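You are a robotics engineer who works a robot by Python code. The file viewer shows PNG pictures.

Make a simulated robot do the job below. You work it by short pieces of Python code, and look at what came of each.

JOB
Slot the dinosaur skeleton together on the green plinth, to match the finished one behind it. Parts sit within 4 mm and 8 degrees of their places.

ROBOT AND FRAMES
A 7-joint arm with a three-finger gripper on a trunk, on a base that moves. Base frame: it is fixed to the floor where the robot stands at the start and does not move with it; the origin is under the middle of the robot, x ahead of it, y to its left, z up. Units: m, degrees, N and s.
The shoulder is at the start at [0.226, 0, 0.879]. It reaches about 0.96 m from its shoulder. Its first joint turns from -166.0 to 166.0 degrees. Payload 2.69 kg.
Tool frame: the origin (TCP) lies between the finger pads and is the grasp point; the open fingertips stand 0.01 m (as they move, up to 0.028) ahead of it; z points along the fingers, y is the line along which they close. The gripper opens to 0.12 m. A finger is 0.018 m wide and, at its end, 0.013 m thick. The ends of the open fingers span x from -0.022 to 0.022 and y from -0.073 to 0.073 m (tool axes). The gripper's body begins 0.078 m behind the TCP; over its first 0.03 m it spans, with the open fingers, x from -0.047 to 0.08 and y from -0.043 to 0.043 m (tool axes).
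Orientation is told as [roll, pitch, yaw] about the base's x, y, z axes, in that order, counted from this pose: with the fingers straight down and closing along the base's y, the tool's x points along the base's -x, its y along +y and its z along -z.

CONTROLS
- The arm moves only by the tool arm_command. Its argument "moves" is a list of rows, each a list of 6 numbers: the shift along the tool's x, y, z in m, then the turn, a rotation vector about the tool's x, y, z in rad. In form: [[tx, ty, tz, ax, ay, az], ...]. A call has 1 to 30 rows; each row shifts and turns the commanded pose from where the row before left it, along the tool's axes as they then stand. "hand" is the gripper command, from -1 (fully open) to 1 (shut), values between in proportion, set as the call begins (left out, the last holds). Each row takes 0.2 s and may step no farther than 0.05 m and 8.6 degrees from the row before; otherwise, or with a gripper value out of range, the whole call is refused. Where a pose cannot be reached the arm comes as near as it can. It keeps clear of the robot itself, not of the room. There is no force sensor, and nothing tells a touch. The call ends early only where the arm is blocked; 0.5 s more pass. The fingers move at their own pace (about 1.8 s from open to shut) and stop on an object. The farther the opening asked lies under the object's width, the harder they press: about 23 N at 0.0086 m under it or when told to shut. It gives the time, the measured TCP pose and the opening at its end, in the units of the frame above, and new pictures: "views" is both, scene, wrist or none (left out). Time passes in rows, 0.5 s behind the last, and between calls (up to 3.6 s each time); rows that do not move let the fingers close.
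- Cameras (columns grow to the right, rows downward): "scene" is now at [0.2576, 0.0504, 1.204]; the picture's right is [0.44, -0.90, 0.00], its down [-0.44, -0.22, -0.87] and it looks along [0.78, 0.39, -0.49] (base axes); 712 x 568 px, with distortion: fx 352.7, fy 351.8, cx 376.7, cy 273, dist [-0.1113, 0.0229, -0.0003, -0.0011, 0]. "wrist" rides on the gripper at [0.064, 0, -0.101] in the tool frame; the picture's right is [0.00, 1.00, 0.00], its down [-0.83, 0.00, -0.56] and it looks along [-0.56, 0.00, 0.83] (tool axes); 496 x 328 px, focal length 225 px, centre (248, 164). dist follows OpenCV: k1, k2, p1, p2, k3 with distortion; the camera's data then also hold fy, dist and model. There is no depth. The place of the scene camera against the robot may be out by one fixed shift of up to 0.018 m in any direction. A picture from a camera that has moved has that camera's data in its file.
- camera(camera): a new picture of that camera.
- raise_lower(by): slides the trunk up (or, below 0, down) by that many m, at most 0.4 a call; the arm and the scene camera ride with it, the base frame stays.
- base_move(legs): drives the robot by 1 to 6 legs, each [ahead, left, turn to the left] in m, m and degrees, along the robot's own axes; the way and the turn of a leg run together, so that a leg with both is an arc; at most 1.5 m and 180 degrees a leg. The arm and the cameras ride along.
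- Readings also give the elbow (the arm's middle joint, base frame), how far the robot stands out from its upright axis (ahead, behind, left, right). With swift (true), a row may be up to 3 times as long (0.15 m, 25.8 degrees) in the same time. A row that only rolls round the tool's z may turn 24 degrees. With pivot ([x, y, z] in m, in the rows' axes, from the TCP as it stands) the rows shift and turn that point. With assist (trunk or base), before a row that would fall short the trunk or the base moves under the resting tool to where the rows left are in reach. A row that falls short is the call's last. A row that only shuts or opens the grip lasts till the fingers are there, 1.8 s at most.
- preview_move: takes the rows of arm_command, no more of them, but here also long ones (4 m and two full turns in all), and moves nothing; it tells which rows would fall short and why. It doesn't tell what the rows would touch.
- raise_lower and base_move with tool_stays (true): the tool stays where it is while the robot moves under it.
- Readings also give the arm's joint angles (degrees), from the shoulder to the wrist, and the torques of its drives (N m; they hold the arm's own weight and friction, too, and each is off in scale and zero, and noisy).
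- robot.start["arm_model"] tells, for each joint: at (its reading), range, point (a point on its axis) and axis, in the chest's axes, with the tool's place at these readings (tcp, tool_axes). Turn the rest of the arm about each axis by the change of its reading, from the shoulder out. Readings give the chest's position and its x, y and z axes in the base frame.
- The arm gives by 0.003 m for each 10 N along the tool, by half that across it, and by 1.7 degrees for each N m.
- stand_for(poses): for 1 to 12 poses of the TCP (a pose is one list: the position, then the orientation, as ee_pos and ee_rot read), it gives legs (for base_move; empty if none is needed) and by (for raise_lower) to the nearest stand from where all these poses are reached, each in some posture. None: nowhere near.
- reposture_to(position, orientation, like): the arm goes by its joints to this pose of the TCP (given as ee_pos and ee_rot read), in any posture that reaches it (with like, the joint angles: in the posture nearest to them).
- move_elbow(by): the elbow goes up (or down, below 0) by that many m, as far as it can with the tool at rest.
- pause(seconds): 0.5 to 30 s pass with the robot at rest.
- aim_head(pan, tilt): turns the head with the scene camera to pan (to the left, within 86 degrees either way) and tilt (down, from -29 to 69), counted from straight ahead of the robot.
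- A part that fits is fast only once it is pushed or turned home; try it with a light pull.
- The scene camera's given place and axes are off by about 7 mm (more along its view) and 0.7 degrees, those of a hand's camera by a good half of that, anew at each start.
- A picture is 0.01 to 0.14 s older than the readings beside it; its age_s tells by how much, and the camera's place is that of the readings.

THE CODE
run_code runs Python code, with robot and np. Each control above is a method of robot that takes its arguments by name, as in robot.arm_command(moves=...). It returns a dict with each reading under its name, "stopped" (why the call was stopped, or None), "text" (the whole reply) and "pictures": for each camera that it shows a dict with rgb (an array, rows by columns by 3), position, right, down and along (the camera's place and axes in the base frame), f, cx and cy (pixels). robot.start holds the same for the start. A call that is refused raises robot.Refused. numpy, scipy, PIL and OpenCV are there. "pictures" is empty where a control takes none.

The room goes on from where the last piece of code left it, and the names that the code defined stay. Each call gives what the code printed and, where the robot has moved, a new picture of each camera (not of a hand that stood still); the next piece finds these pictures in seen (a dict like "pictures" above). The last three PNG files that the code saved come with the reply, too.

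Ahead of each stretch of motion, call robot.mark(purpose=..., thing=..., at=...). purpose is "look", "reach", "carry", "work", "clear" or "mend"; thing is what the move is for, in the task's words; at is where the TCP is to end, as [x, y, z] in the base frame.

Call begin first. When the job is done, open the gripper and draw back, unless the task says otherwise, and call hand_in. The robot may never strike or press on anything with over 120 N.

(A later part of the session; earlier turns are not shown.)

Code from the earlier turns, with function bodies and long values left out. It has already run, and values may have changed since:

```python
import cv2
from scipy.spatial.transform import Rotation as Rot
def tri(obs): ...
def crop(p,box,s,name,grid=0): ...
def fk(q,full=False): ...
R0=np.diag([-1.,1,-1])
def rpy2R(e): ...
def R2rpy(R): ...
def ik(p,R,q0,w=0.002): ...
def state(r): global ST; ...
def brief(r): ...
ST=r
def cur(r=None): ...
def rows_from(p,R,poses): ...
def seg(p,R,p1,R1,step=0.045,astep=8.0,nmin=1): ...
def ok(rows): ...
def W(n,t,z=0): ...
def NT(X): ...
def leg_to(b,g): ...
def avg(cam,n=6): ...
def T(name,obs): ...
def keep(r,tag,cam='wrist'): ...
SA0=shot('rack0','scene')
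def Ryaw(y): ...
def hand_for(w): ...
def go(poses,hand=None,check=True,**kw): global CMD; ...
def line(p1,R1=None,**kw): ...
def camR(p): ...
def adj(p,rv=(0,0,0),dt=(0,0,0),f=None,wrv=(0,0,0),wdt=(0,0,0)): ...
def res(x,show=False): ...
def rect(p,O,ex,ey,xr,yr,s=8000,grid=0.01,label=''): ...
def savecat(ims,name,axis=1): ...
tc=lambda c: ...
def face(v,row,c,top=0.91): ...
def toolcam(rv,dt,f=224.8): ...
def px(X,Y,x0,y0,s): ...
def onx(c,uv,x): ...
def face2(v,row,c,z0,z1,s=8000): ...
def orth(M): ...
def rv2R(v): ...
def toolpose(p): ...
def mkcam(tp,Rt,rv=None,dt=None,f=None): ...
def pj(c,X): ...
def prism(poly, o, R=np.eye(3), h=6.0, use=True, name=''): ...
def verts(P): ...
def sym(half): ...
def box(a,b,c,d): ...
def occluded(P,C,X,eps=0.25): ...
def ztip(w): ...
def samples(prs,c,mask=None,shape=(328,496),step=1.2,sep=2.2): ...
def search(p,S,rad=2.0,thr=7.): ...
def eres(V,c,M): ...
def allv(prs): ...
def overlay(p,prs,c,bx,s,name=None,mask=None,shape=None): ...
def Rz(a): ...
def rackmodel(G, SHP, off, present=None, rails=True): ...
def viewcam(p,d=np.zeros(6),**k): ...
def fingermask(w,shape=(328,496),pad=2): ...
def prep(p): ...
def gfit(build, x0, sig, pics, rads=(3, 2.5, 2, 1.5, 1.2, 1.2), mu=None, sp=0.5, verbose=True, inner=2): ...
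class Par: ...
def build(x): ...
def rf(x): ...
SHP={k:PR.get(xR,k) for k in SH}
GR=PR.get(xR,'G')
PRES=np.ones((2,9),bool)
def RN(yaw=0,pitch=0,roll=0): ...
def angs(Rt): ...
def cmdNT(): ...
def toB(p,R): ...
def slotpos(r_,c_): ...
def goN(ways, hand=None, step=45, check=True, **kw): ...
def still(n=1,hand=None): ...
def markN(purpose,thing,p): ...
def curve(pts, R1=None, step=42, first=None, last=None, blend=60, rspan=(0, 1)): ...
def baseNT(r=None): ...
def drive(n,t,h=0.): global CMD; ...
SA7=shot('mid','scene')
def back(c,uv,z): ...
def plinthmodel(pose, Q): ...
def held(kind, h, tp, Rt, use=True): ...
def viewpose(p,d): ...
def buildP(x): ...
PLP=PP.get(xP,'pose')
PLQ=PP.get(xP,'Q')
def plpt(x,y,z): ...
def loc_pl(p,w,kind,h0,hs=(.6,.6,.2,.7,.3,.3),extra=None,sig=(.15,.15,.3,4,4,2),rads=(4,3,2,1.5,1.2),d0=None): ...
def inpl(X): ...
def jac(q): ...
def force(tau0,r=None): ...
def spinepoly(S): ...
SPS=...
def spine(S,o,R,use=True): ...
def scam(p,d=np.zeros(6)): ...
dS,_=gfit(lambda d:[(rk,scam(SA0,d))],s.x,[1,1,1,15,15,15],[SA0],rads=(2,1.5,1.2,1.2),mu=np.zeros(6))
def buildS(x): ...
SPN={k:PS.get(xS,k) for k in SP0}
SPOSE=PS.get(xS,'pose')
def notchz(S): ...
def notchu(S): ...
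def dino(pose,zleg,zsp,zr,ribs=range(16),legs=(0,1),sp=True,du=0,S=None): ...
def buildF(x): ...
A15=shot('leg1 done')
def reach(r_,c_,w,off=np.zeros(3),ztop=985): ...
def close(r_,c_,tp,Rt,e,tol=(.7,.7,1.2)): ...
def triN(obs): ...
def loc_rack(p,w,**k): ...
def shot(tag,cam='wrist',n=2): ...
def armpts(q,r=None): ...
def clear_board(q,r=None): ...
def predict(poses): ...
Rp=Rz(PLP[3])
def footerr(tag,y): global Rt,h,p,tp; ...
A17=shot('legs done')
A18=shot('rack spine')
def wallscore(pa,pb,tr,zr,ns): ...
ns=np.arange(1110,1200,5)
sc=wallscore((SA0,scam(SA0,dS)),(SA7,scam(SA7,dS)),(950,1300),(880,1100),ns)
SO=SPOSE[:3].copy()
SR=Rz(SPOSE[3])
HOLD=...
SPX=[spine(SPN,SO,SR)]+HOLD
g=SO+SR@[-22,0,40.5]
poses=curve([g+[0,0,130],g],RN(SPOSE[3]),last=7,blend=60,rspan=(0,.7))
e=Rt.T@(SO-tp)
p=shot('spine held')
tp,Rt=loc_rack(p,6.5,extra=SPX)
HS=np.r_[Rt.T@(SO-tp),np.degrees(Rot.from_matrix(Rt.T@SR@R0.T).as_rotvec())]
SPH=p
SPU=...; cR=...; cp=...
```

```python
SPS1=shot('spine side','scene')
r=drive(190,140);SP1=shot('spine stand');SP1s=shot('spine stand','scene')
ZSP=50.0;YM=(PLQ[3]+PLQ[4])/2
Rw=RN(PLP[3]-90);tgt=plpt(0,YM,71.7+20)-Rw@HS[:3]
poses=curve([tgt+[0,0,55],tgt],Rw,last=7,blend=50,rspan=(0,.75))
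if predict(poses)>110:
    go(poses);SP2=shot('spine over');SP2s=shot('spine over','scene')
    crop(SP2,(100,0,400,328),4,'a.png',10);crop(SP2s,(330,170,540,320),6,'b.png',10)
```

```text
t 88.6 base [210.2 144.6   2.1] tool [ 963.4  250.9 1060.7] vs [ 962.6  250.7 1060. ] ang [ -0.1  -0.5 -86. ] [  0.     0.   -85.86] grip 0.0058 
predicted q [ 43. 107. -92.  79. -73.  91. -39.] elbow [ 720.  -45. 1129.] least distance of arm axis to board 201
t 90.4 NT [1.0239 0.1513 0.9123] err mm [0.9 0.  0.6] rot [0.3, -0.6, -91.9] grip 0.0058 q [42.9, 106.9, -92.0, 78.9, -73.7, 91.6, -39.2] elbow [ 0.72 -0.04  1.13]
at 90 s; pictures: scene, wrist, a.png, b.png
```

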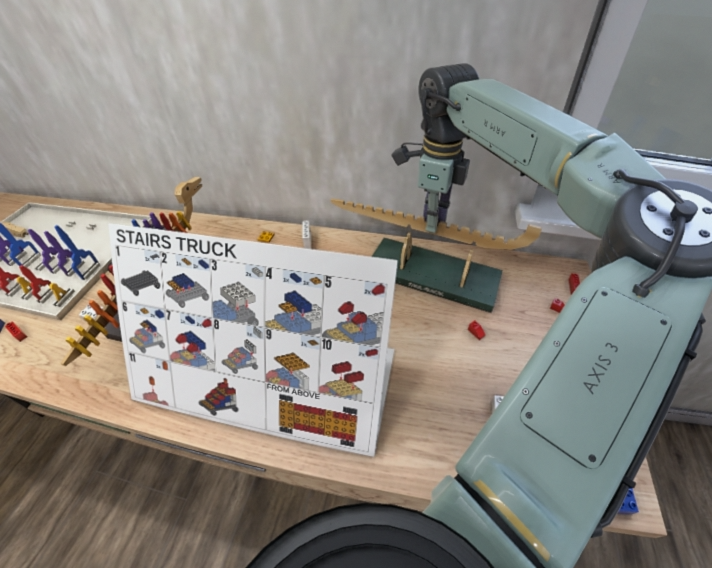

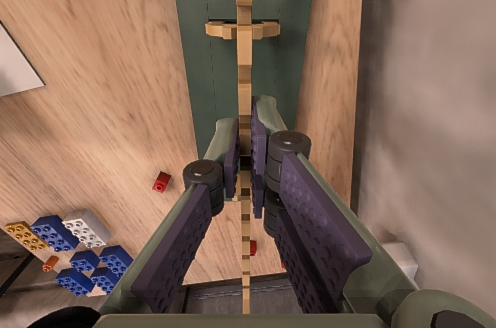

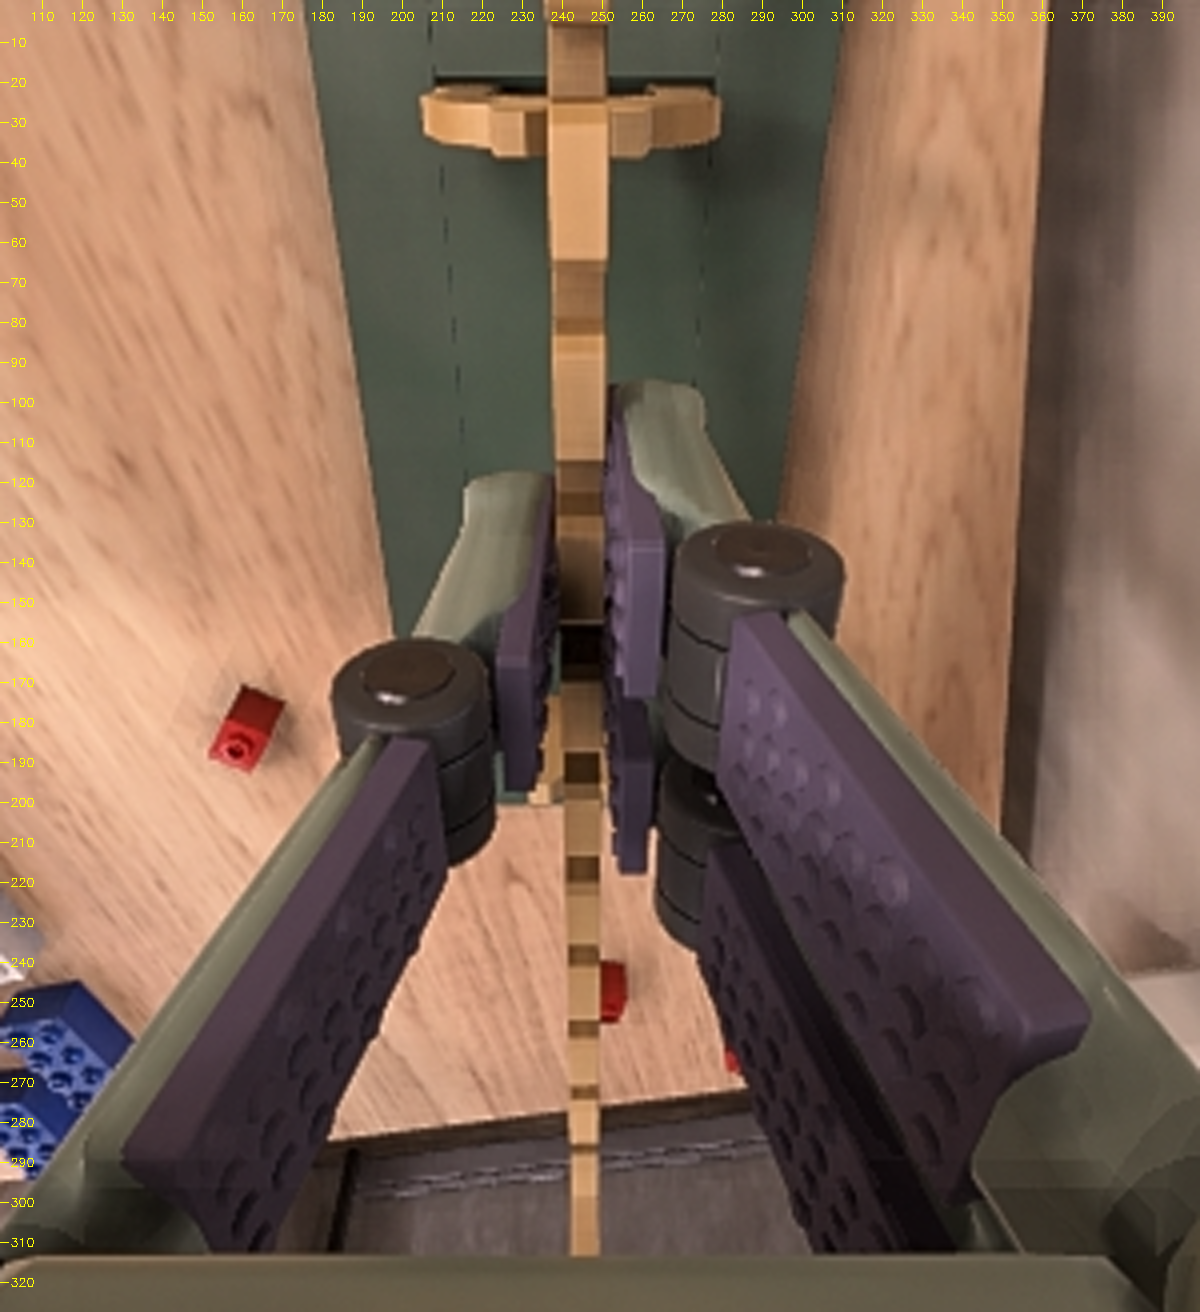

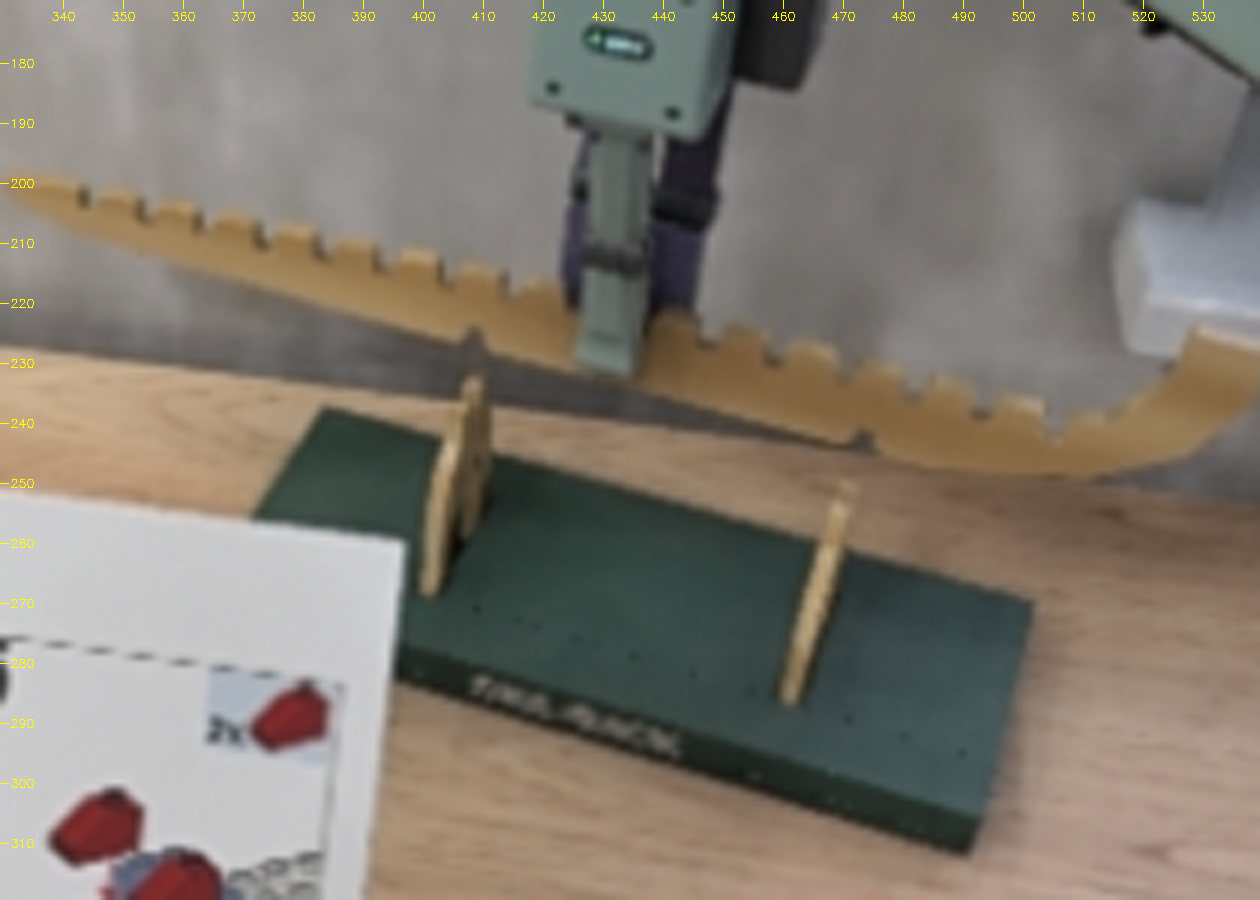

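```python
def legs(L,which=(0,1),use=True):
    # L[i]: dx, dy, dz, tilt about x (deg), turn about z
    R=Rz(PLP[3]);return [prism(sym(SHP['L']),plpt(L[i][0],PLQ[3+i]+L[i][1],L[i][2]),R@rv2R([L[i][3],0,L[i][4]]),5.9,name='leg',use=use) for i in which]
def heldspine(S,h,tp,Rt): return spine(S,tp+Rt@h[:3],Rt@rv2R(h[3:])@R0)
def gripmask(ps,c,tp,Rt,w=6):
    M=np.zeros(ps['rgb'].shape[:2],np.uint8)
    for x0,x1,y0,y1,z0,z1 in ((-10,10,-w/2-16,-w/2,-75,29),(-23,23,w/2,w/2+16,-75,29),(-50,85,-45,45,-200,-72)):
        P=np.array([[x,y,z] for x in (x0,x1) for y in (y0,y1) for z in (z0,z1)]);cv2.fillConvexPoly(M,cv2.convexHull(pj(c,tp+P@Rt.T).round().astype(np.int32)),1)
    bp=np.array([[774,188,1024],[774,400,1024],[626,400,760],[626,188,760]]);cv2.fillConvexPoly(M,cv2.convexHull(pj(c,bp).round().astype(np.int32)),1)
    return cv2.dilate(M,np.ones((5,5),np.uint8))>0
for q in (SPU,SP1,SP2): q['mask']=fingermask(6.2,pad=1)
SP2s['mask']=gripmask(SP2s,scam(SP2s,dS),*toolpose(SP2));SPS1['mask']=gripmask(SPS1,scam(SPS1,dS),*toolpose(SPU))
A15['mask']=fingermask(24);A17['mask']=fingermask(24)
PQ=Par()
for k in SPN: PQ.add(k,SPN[k],np.array(SPS[k])*.7)
PQ.add('h',HS,[.7,.7,.5,.7,.5,.5]);PQ.add('L',[[0,0,-14.4,0,0]]*2,[.3,.2,.3,1,.3]);PQ.add('v',np.zeros((3,6)),[.2,.2,.15,1.5,1.5,1.2]);PQ.add('s',[dS,dS],[.3,.3,.3,3,3,3])
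def buildQ(x):
    g=lambda n:PQ.get(x,n);S={k:g(k) for k in SPN};base=plinthmodel(PLP,PLQ)+legs(g('L'));o=[]
    for i,q in enumerate((SP1,SP2)):
        tp,Rt=viewpose(q,g('v')[i]);o.append((base+[heldspine(S,g('h'),tp,Rt)],mkcam(tp,Rt)))
    o.append((o[1][0],scam(SP2s,g('s')[0])))
    o.append(([heldspine(S,g('h'),*toolpose(SPU))],scam(SPS1,g('s')[1])))
    o.append((base,viewcam(A17,g('v')[2])))
    return o
QV=[SP1,SP2,SP2s,SPS1,A17]
xQ,sdQ=gfit(buildQ,PQ.x,PQ.sig,QV,rads=(4,3,2.5,2,1.5,1.2,1.2,1.2))
for n in PQ.ix: print(n,PQ.get(xQ,n).round(2).tolist(),PQ.get(sdQ,n).round(1).tolist())
B=buildQ(xQ);overlay(SP2,*B[1],(160,0,330,328),4,'a.png',SP2['mask']);overlay(SP2s,*B[2],(325,170,550,320),6,'b.png',SP2s['mask']);overlay(SPS1,*B[3],(235,130,515,195),5.5,'c.png',SPS1['mask']);
```

```text
4 3385 med 0.259 | 3 3280 med 0.205 | 2.5 3118 med 0.183 | 2 3138 med 0.173 | 1.5 3118 med 0.161 | 1.2 3088 med 0.153 | 1.2 3056 med 0.154 | 1.2 3052 med 0.154 | 
u0 [120.95, 22.12] [0.6, 0.1]
notch [6.32, 3.43, 3.51, 2.96] [0.3, 0.2, 0.1, 0.7]
top [31.47, 31.35, 30.84, 26.77, 23.47] [0.5, 0.4, 0.6, 0.7, 0.8]
tail [[-244.14, 20.21], [-246.21, 14.05], [-209.06, 4.91], [-85.32, 0.0]] [[4.5, 1.9], [4.8, 1.9], [5.0, 0.9], [8.7, 0.0]]
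leg [66.12, 8.17, 3.29, 4.89, 3.16] [0.4, 0.6, 0.2, 0.5, 0.7]
neck [[89.87, 0.0], [134.54, 11.28], [161.77, 29.71], [174.01, 54.3], [174.01, 69.95], [172.34, 72.41], [152.06, 72.34], [150.18, 70.04], [149.48, 53.22], [136.34, 33.73]] [[3.0, 0.0], [1.2, 0.8], [0.9, 0.9], [0.8, 1.2], [0.9, 1.4], [1.4, 1.4], [1.4, 1.4], [0.9, 1.4], [1.0, 1.3], [1.1, 0.7]]
h [-18.45, 0.04, 39.29, 0.19, 0.51, 0.05] [0.5, 0.2, 0.3, 0.3, 0.2, 0.0]
L [[0.26, 0.03, -14.35, -0.13, -0.01], [-0.25, 0.02, -14.27, 0.22, -0.07]] [[0.2, 0.2, 0.3, 0.3, 0.3], [0.2, 0.2, 0.3, 0.2, 0.2]]
v [[-0.07, -0.08, -0.05, -0.37, -1.0, 0.36], [-0.08, 0.2, -0.07, 0.38, -0.58, 0.01], [-0.12, -0.08, 0.07, 0.05, -1.11, 0.17]] [[0.1, 0.1, 0.1, 0.8, 0.8, 1.0], [0.1, 0.1, 0.1, 0.3, 0.3, 0.2], [0.1, 0.1, 0.1, 0.7, 0.8, 0.6]]
s [[-0.02, -0.32, 0.17, 5.69, -12.68, -3.65], [-0.08, -0.2, 0.15, 4.32, -12.4, -1.6]] [[0.1, 0.1, 0.1, 1.3, 2.1, 1.7], [0.2, 0.2, 0.2, 2.2, 2.2, 2.2]]
at 90 s; pictures: a.png, b.png, c.png
```

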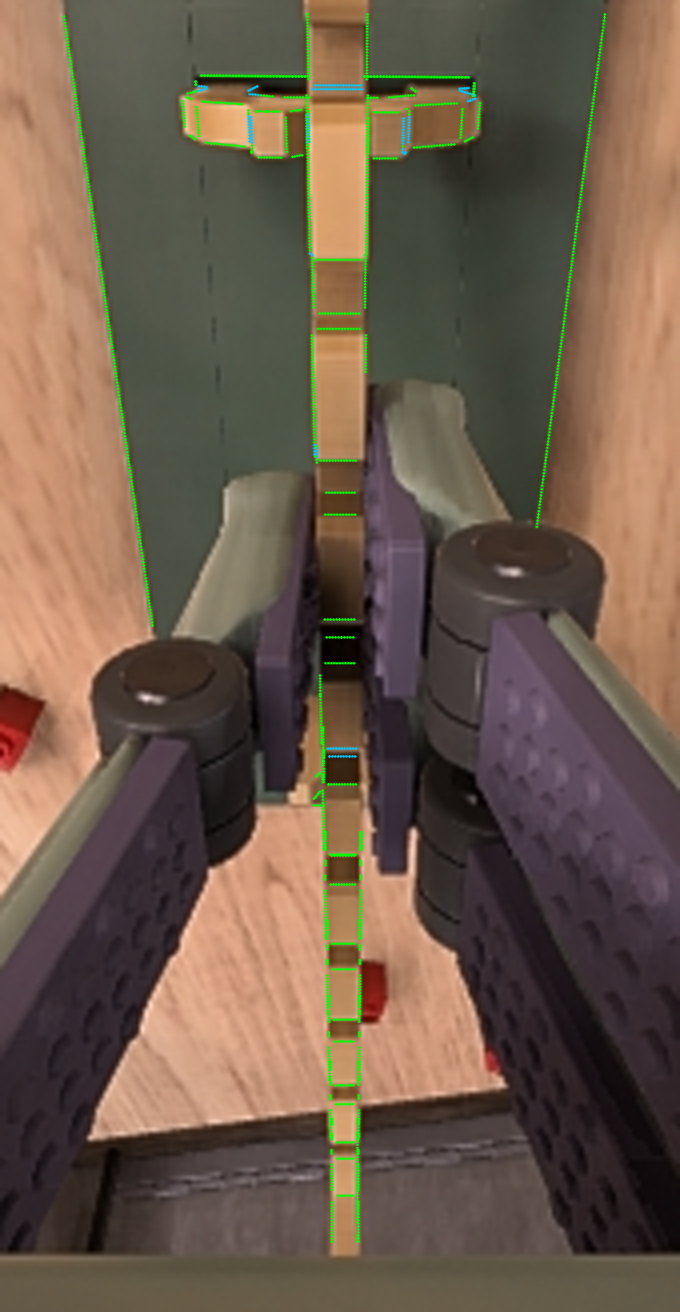

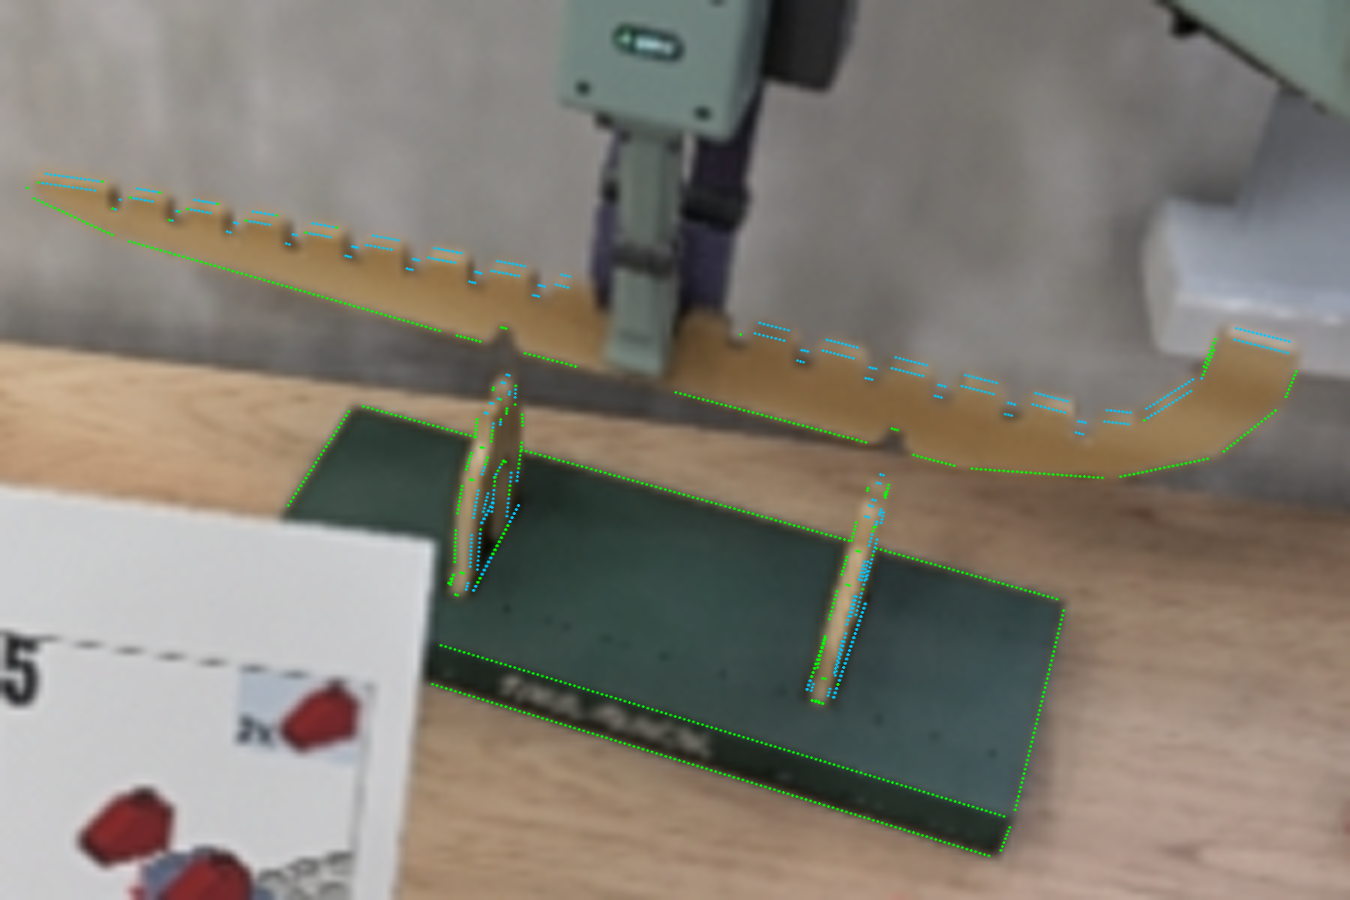

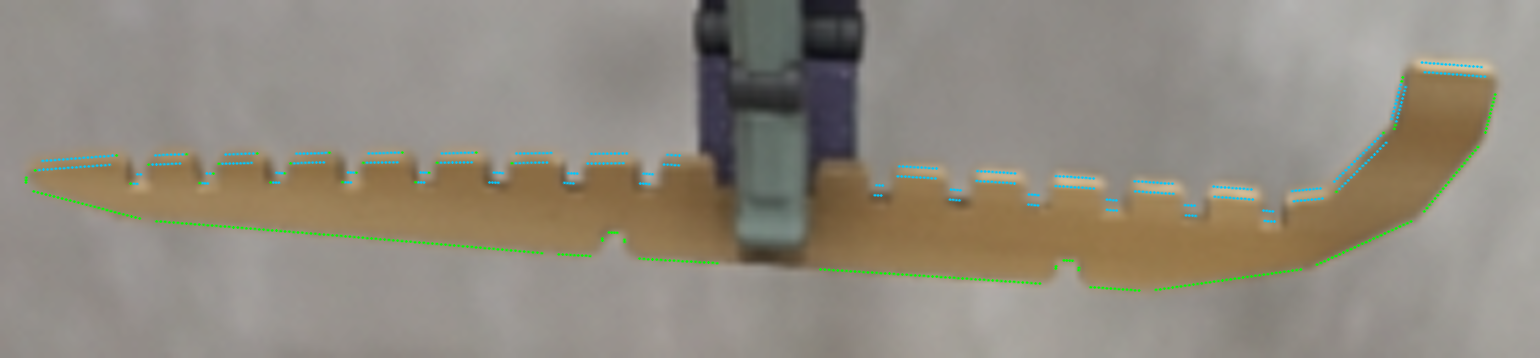

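```python
LG=PQ.get(xQ,'L');HS=PQ.get(xQ,'h');SPQ={k:PQ.get(xQ,k) for k in SPN}
def legtop(i): P=legs(LG)[i];return P['o']+P['R']@[0,0,72]
def spine_err(tp,Rt,h):
    P=heldspine(SPQ,h,tp,Rt);o=[]
    for i,u in ((0,66.15),(1,-66.15)):
        e=Rp.T@(P['o']+P['R']@[u,0,8]-legtop(i));o.append(e)
    Rr=Rot.from_matrix(Rp.T@P['R']@Rz(90)).as_euler('xyz',degrees=True)
    print('front',o[0].round(2),'rear',o[1].round(2),'tilt',Rr.round(2));return np.array(o),Rr
tp,Rt=viewpose(SP2,PQ.get(xQ,'v')[1]);E,Rr=spine_err(tp,Rt,HS);print(angs(Rt))
```

```text
front [ 1.91 -1.07 43.23] rear [ 2.05 -0.66 42.82] tilt [-0.14  0.06  0.16]
[   0.1242   -0.6562 -102.2309]
at 90 s; pictures: none, as the robot has not moved
```

```python
def spine_meas(tag):
    global tp,Rt,p,ps,hs_
    p=shot(tag);ps=shot(tag,'scene');p['mask']=fingermask(6.2,pad=1);ps['mask']=gripmask(ps,scam(ps,dS),*toolpose(p))
    base=plinthmodel(PLP,PLQ)+legs(LG)
    def b(x):
        tp,Rt=viewpose(p,x[:6]);prs=base+[heldspine(SPQ,x[6:12],tp,Rt)];return [(prs,mkcam(tp,Rt)),(prs,scam(ps,x[12:]))]
    x0=np.r_[np.zeros(6),HS,PQ.get(xQ,'s')[0]]
    x,sd=gfit(b,x0,[.2,.2,.2,3,3,2,.2,.2,.2,.3,.3,.2,.1,.1,.1,1.5,1.5,1.5],[p,ps],rads=(4,3,2.5,2,1.5,1.2,1.2,1.2),verbose=False)
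    tp,Rt=viewpose(p,x[:6]);hs_=x[6:12];print('d',x[:6].round(2),'h',hs_.round(2),'med',np.median(np.abs(gfit.last['rr'])).round(2));B=b(x)
    savecat([overlay(p,*B[0],(190,0,300,230),4,mask=p['mask']),overlay(ps,*B[1],(380,205,500,300),8,mask=ps['mask'])],'a.png')
    return spine_err(tp,Rt,hs_)
cp,cR=cmdNT();em=E.mean(0);c1=cp-Rp@[em[0],em[1],em[2]-25]
go([toB(c1+[0,0,z],Rz(-Rr[2])@cR) for z in (10,3,0)])
E,Rr=spine_meas('spine near');tau0=ST['joint torques']
```

```text
t 91.3 NT [1.0218 0.1519 0.8948] err mm [ 0.5 -0.6  1.1] rot [0.3, -0.6, -91.9] grip 0.0058 q [43.2, 105.7, -92.9, 80.3, -74.6, 90.2, -38.4] elbow [ 0.72 -0.05  1.12] 
d [ 0.09  0.05  0.01 -0.89  0.2  -0.41] h [-18.39  -0.01  39.21   0.22   0.54   0.07] med 0.14
front [-1.17 -0.53 25.86] rear [-1.23 -0.12 25.61] tilt [-0.07 -0.14  0.25]
at 91 s; pictures: scene, wrist, a.png
```

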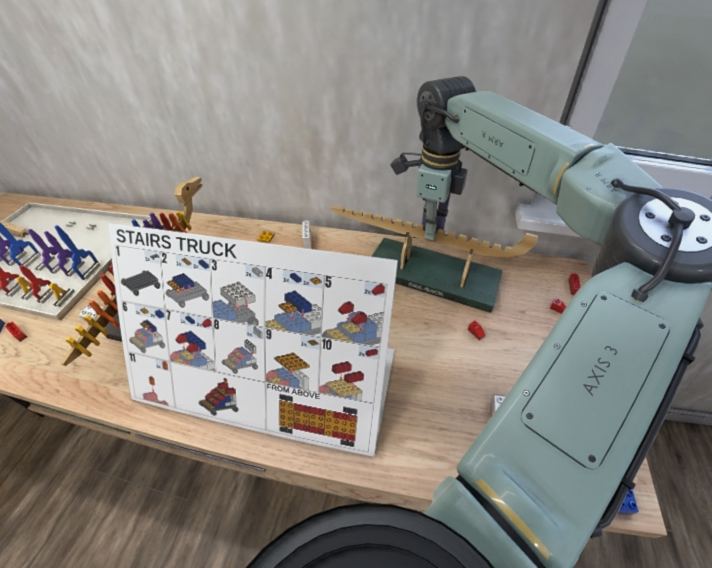

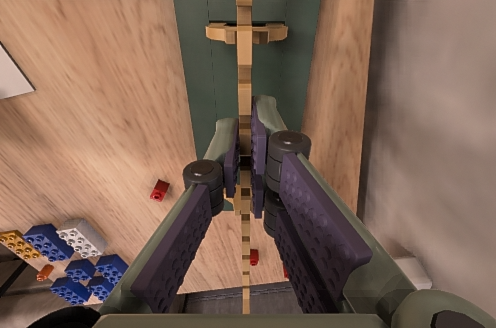

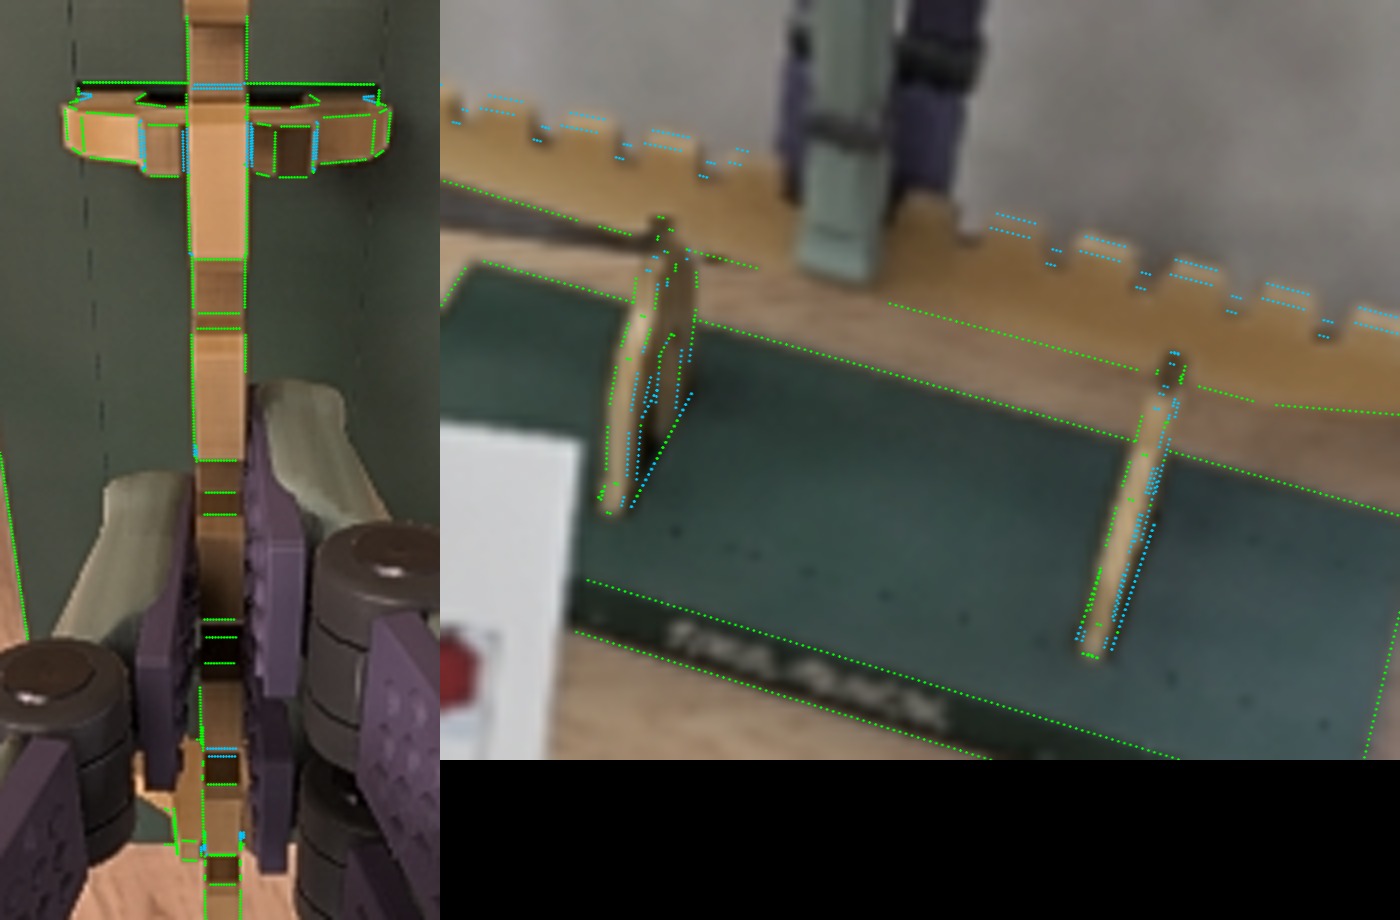

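```python
markN("work","spine into the legs' slots",plpt(0,18,89.5))
cp,cR=cmdNT();em=E.mean(0);c1=cp-Rp@[em[0]*.9,em[1],em[2]-10]
go([toB(c1+[0,0,z],Rz(-Rr[2]*.7)@cR) for z in (13,8,3,0)])
E,Rr=spine_meas('spine in');print(force(tau0))
```

```text
t 92.4 NT [1.0233 0.1519 0.8801] err mm [ 0.9 -0.8  2.1] rot [0.4, -0.7, -92.4] grip 0.0058 q [43.2, 104.6, -93.8, 80.8, -75.6, 89.0, -37.6] elbow [ 0.72 -0.05  1.11] 
d [ 0.12  0.35  0.09  0.4  -0.91  0.66] h [-18.41  -0.01  39.25   0.25   0.54   0.06] med 0.16
front [-0.42 -0.57 10.34] rear [ 0.55 -0.15 10.11] tilt [-0.07  0.29 -0.2 ]
[0.5 0.7 0.1]
at 92 s; pictures: scene, wrist, a.png
```

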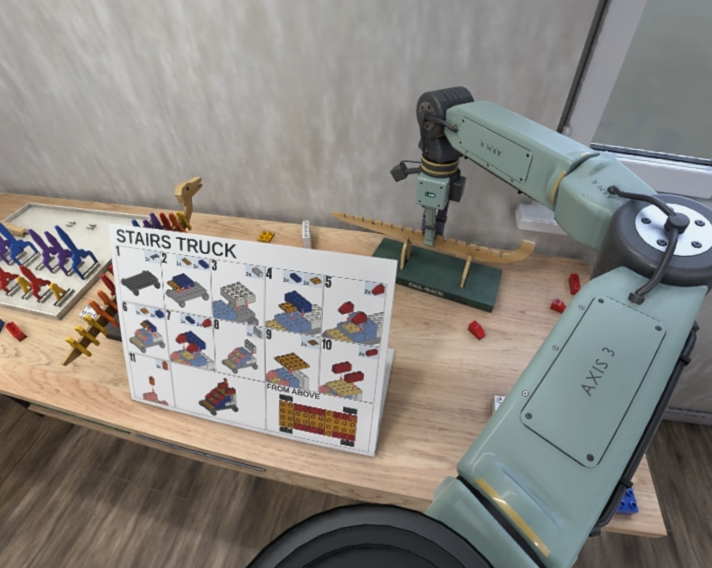

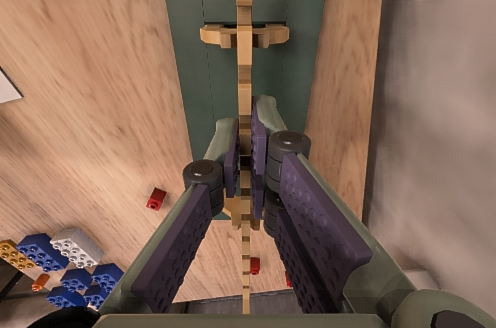

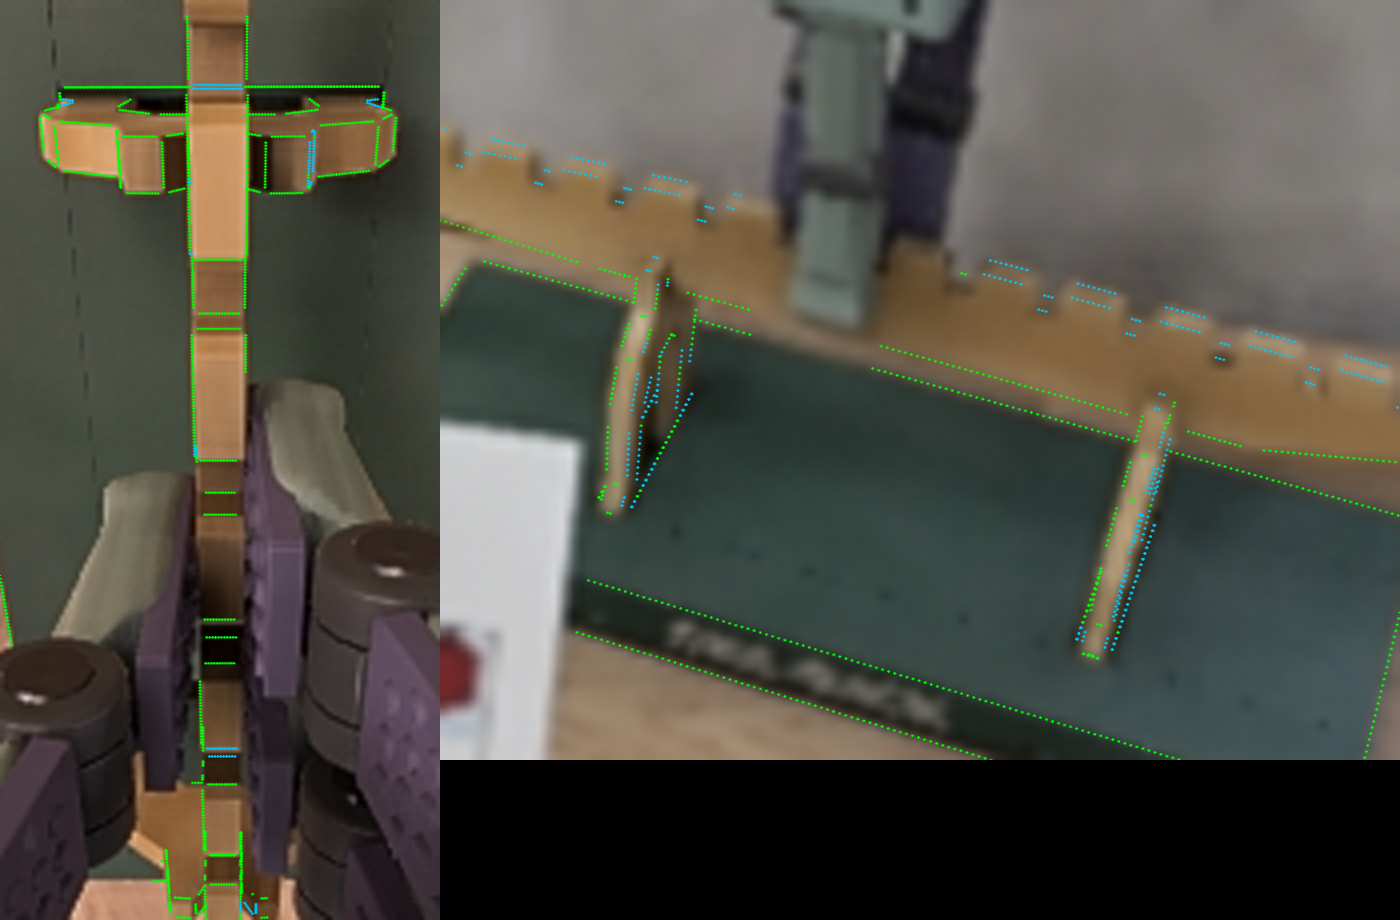

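```python
cp,cR=cmdNT();em=E.mean(0);c1=cp-Rp@[0,em[1],em[2]]
go([toB(c1+[0,0,z],cR) for z in (7,4,1,-2,-4.5)])
E,Rr=spine_meas('spine push');print(force(tau0))
```

```text
t 93.9 NT [1.0237 0.1524 0.8696] err mm [ 1.2 -0.6  6.4] rot [0.5, -0.6, -92.2] grip 0.0058 q [43.1, 103.8, -94.5, 81.1, -76.4, 88.0, -37.5] elbow [ 0.72 -0.05  1.11] 
d [ 0.27 -0.03  0.05  0.43 -0.82 -0.52] h [-18.41  -0.03  39.27   0.26   0.52   0.02] med 0.14
front [-0.13  0.14 -0.08] rear [0.61 0.56 0.18] tilt [ 0.15 -0.13 -0.1 ]
[-0.4  0.5  9.9]
at 94 s; pictures: scene, wrist, a.png
```

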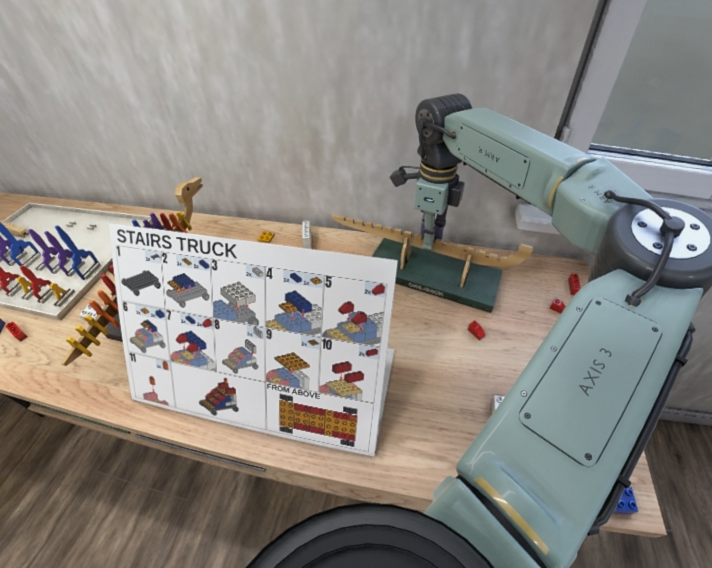

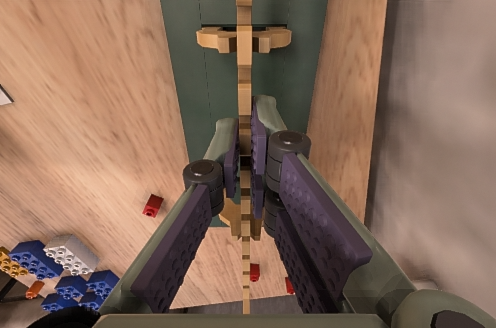

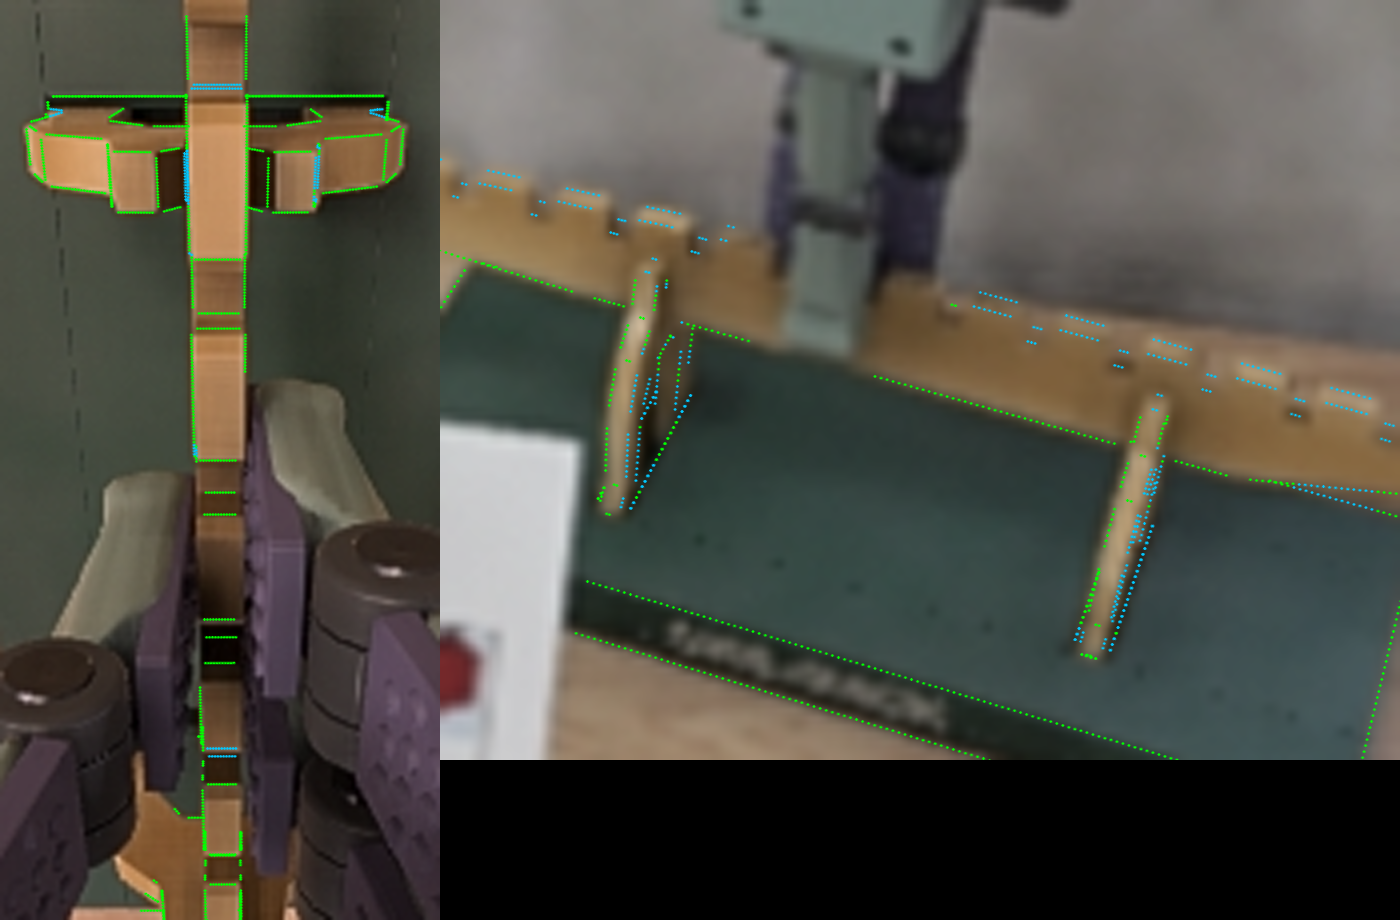

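```python
cp,cR=cmdNT();go([toB(cp+[0,0,z],cR) for z in (4,7.5)])
E,Rr=spine_meas('spine pull');print(force(tau0))
```

```text
t 94.8 NT [1.0254 0.1512 0.872 ] err mm [ 2.9 -1.9  1.3] rot [0.3, -0.6, -92.3] grip 0.0058 q [43.1, 104.0, -94.3, 80.7, -76.1, 88.4, -37.8] elbow [ 0.72 -0.05  1.11] 
d [-0.62 -0.55  0.22 -2.36  1.09  0.16] h [-18.39  -0.05  39.29   0.29   0.6    0.04] med 0.19
front [-0.03  0.05  3.29] rear [0.73 0.46 1.92] tilt [-0.56 -0.63 -0.1 ]
[-0.1  0.  -0.9]
at 95 s; pictures: scene, wrist, a.png
```

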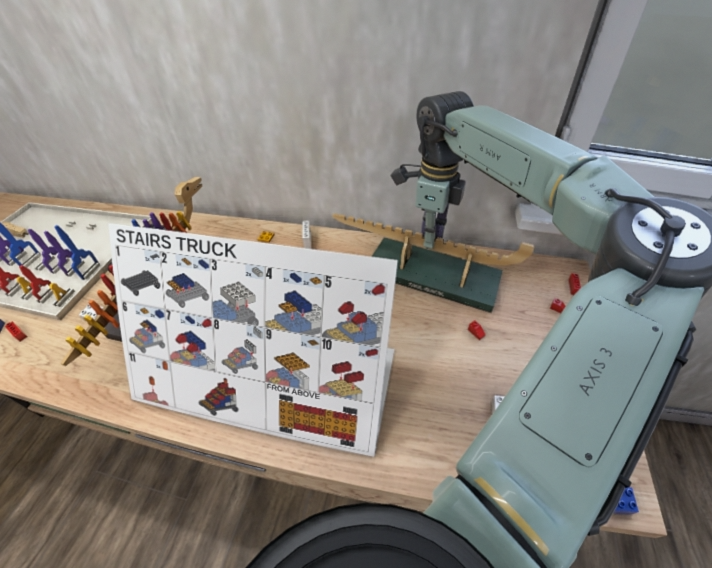

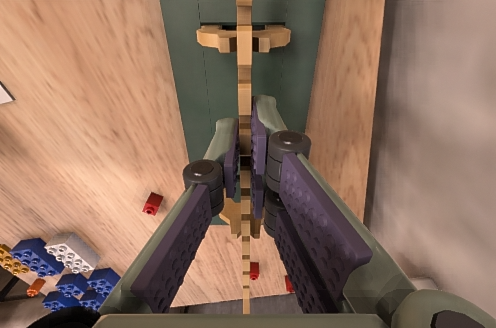

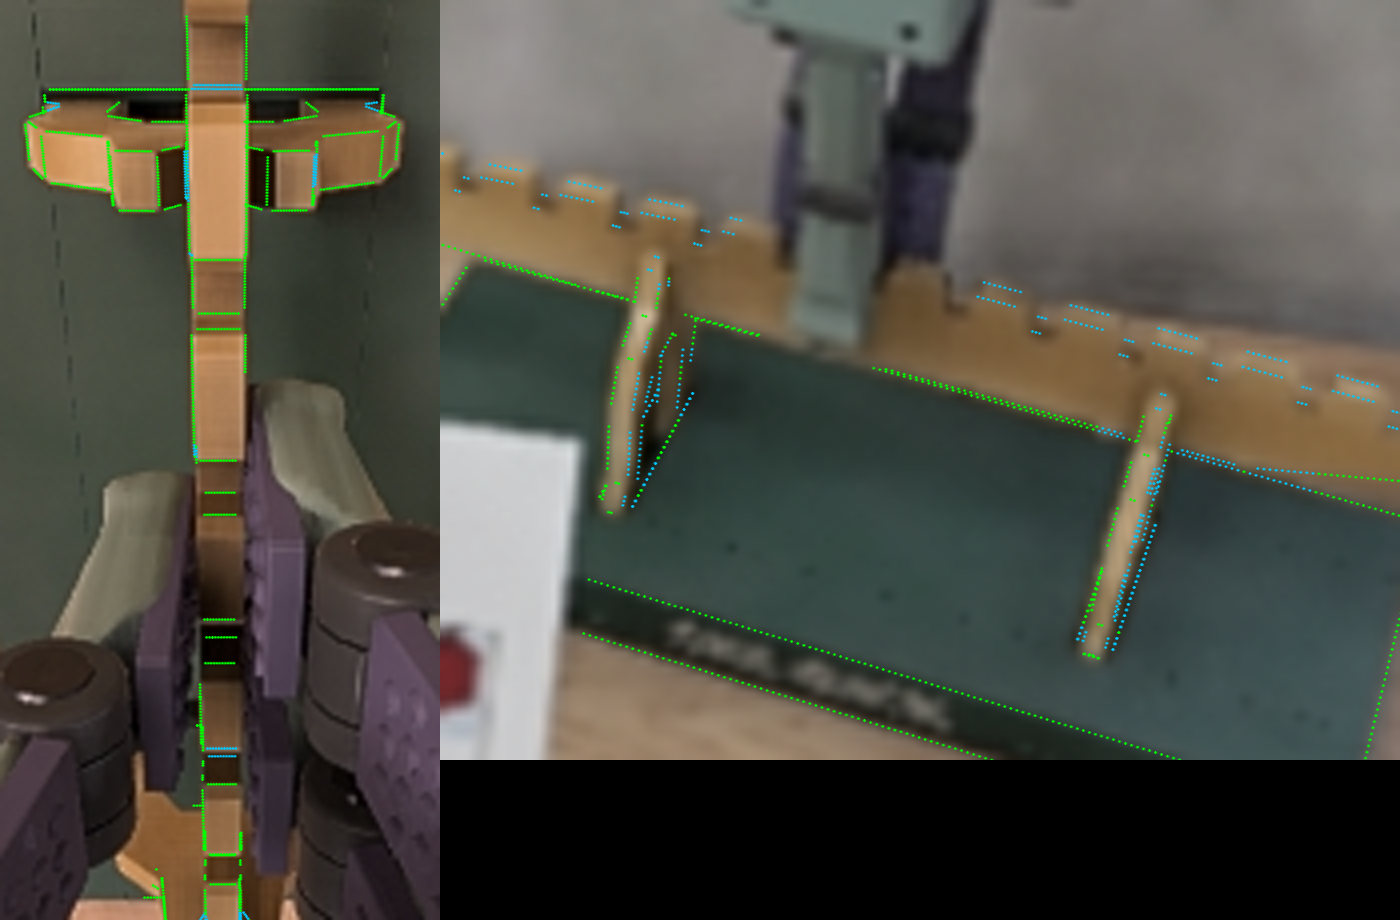

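```python
cp,cR=cmdNT();c1=cp+Rp@[-.5,0,0];go([toB(c1-[0,0,z],cR) for z in (3,6.5)])
E,Rr=spine_meas('spine seat');print(force(tau0))
if np.abs(E[:,2]).max()<1:
    markN("clear","spine on the legs",[940,190,1050])
    cp,cR=cmdNT();go([toB(cp+[0,0,3.5],cR)])
    cp,cR=cmdNT();go([toB(cp,cR)]+curve([cp+[0,0,110],[945,170,1040]],RN(-25),first=10,rspan=(.3,1)),hand=hand_for(0.022))
    SD=shot('spine done');SDs=shot('spine done','scene')
    crop(SD,(60,0,440,260),4,'b.png',10)
```

```text
t 95.6 NT [1.0234 0.1521 0.8705] err mm [ 1.4 -1.   6.3] rot [0.5, -0.6, -92.3] grip 0.0058 q [43.2, 103.8, -94.5, 81.2, -76.4, 88.0, -37.4] elbow [ 0.72 -0.05  1.11] 
d [-0.13 -0.    0.1   0.09 -0.28 -0.36] h [-18.35  -0.04  39.23   0.27   0.63   0.05] med 0.14
front [-0.21  0.06  0.44] rear [0.56 0.48 0.07] tilt [-0.12 -0.35 -0.11]
[2.1 0.7 9.2]
t 96.0 NT [1.023  0.1518 0.8706] err mm [ 1.  -1.3  2.9] rot [0.5, -0.6, -92.4] grip 0.0058 q [43.3, 103.9, -94.4, 81.4, -76.3, 88.0, -37.3] elbow [ 0.72 -0.05  1.11] 
t 100.2 NT [0.9455 0.171  1.0401] err mm [0.5 1.  0.1] rot [-0.4, -0.7, -14.4] grip 0.0222 q [48.1, 111.3, -74.0, 88.1, -69.2, 105.9, -106.7] elbow [ 0.69 -0.06  1.17]
at 100 s; pictures: scene, wrist, a.png, b.png
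```

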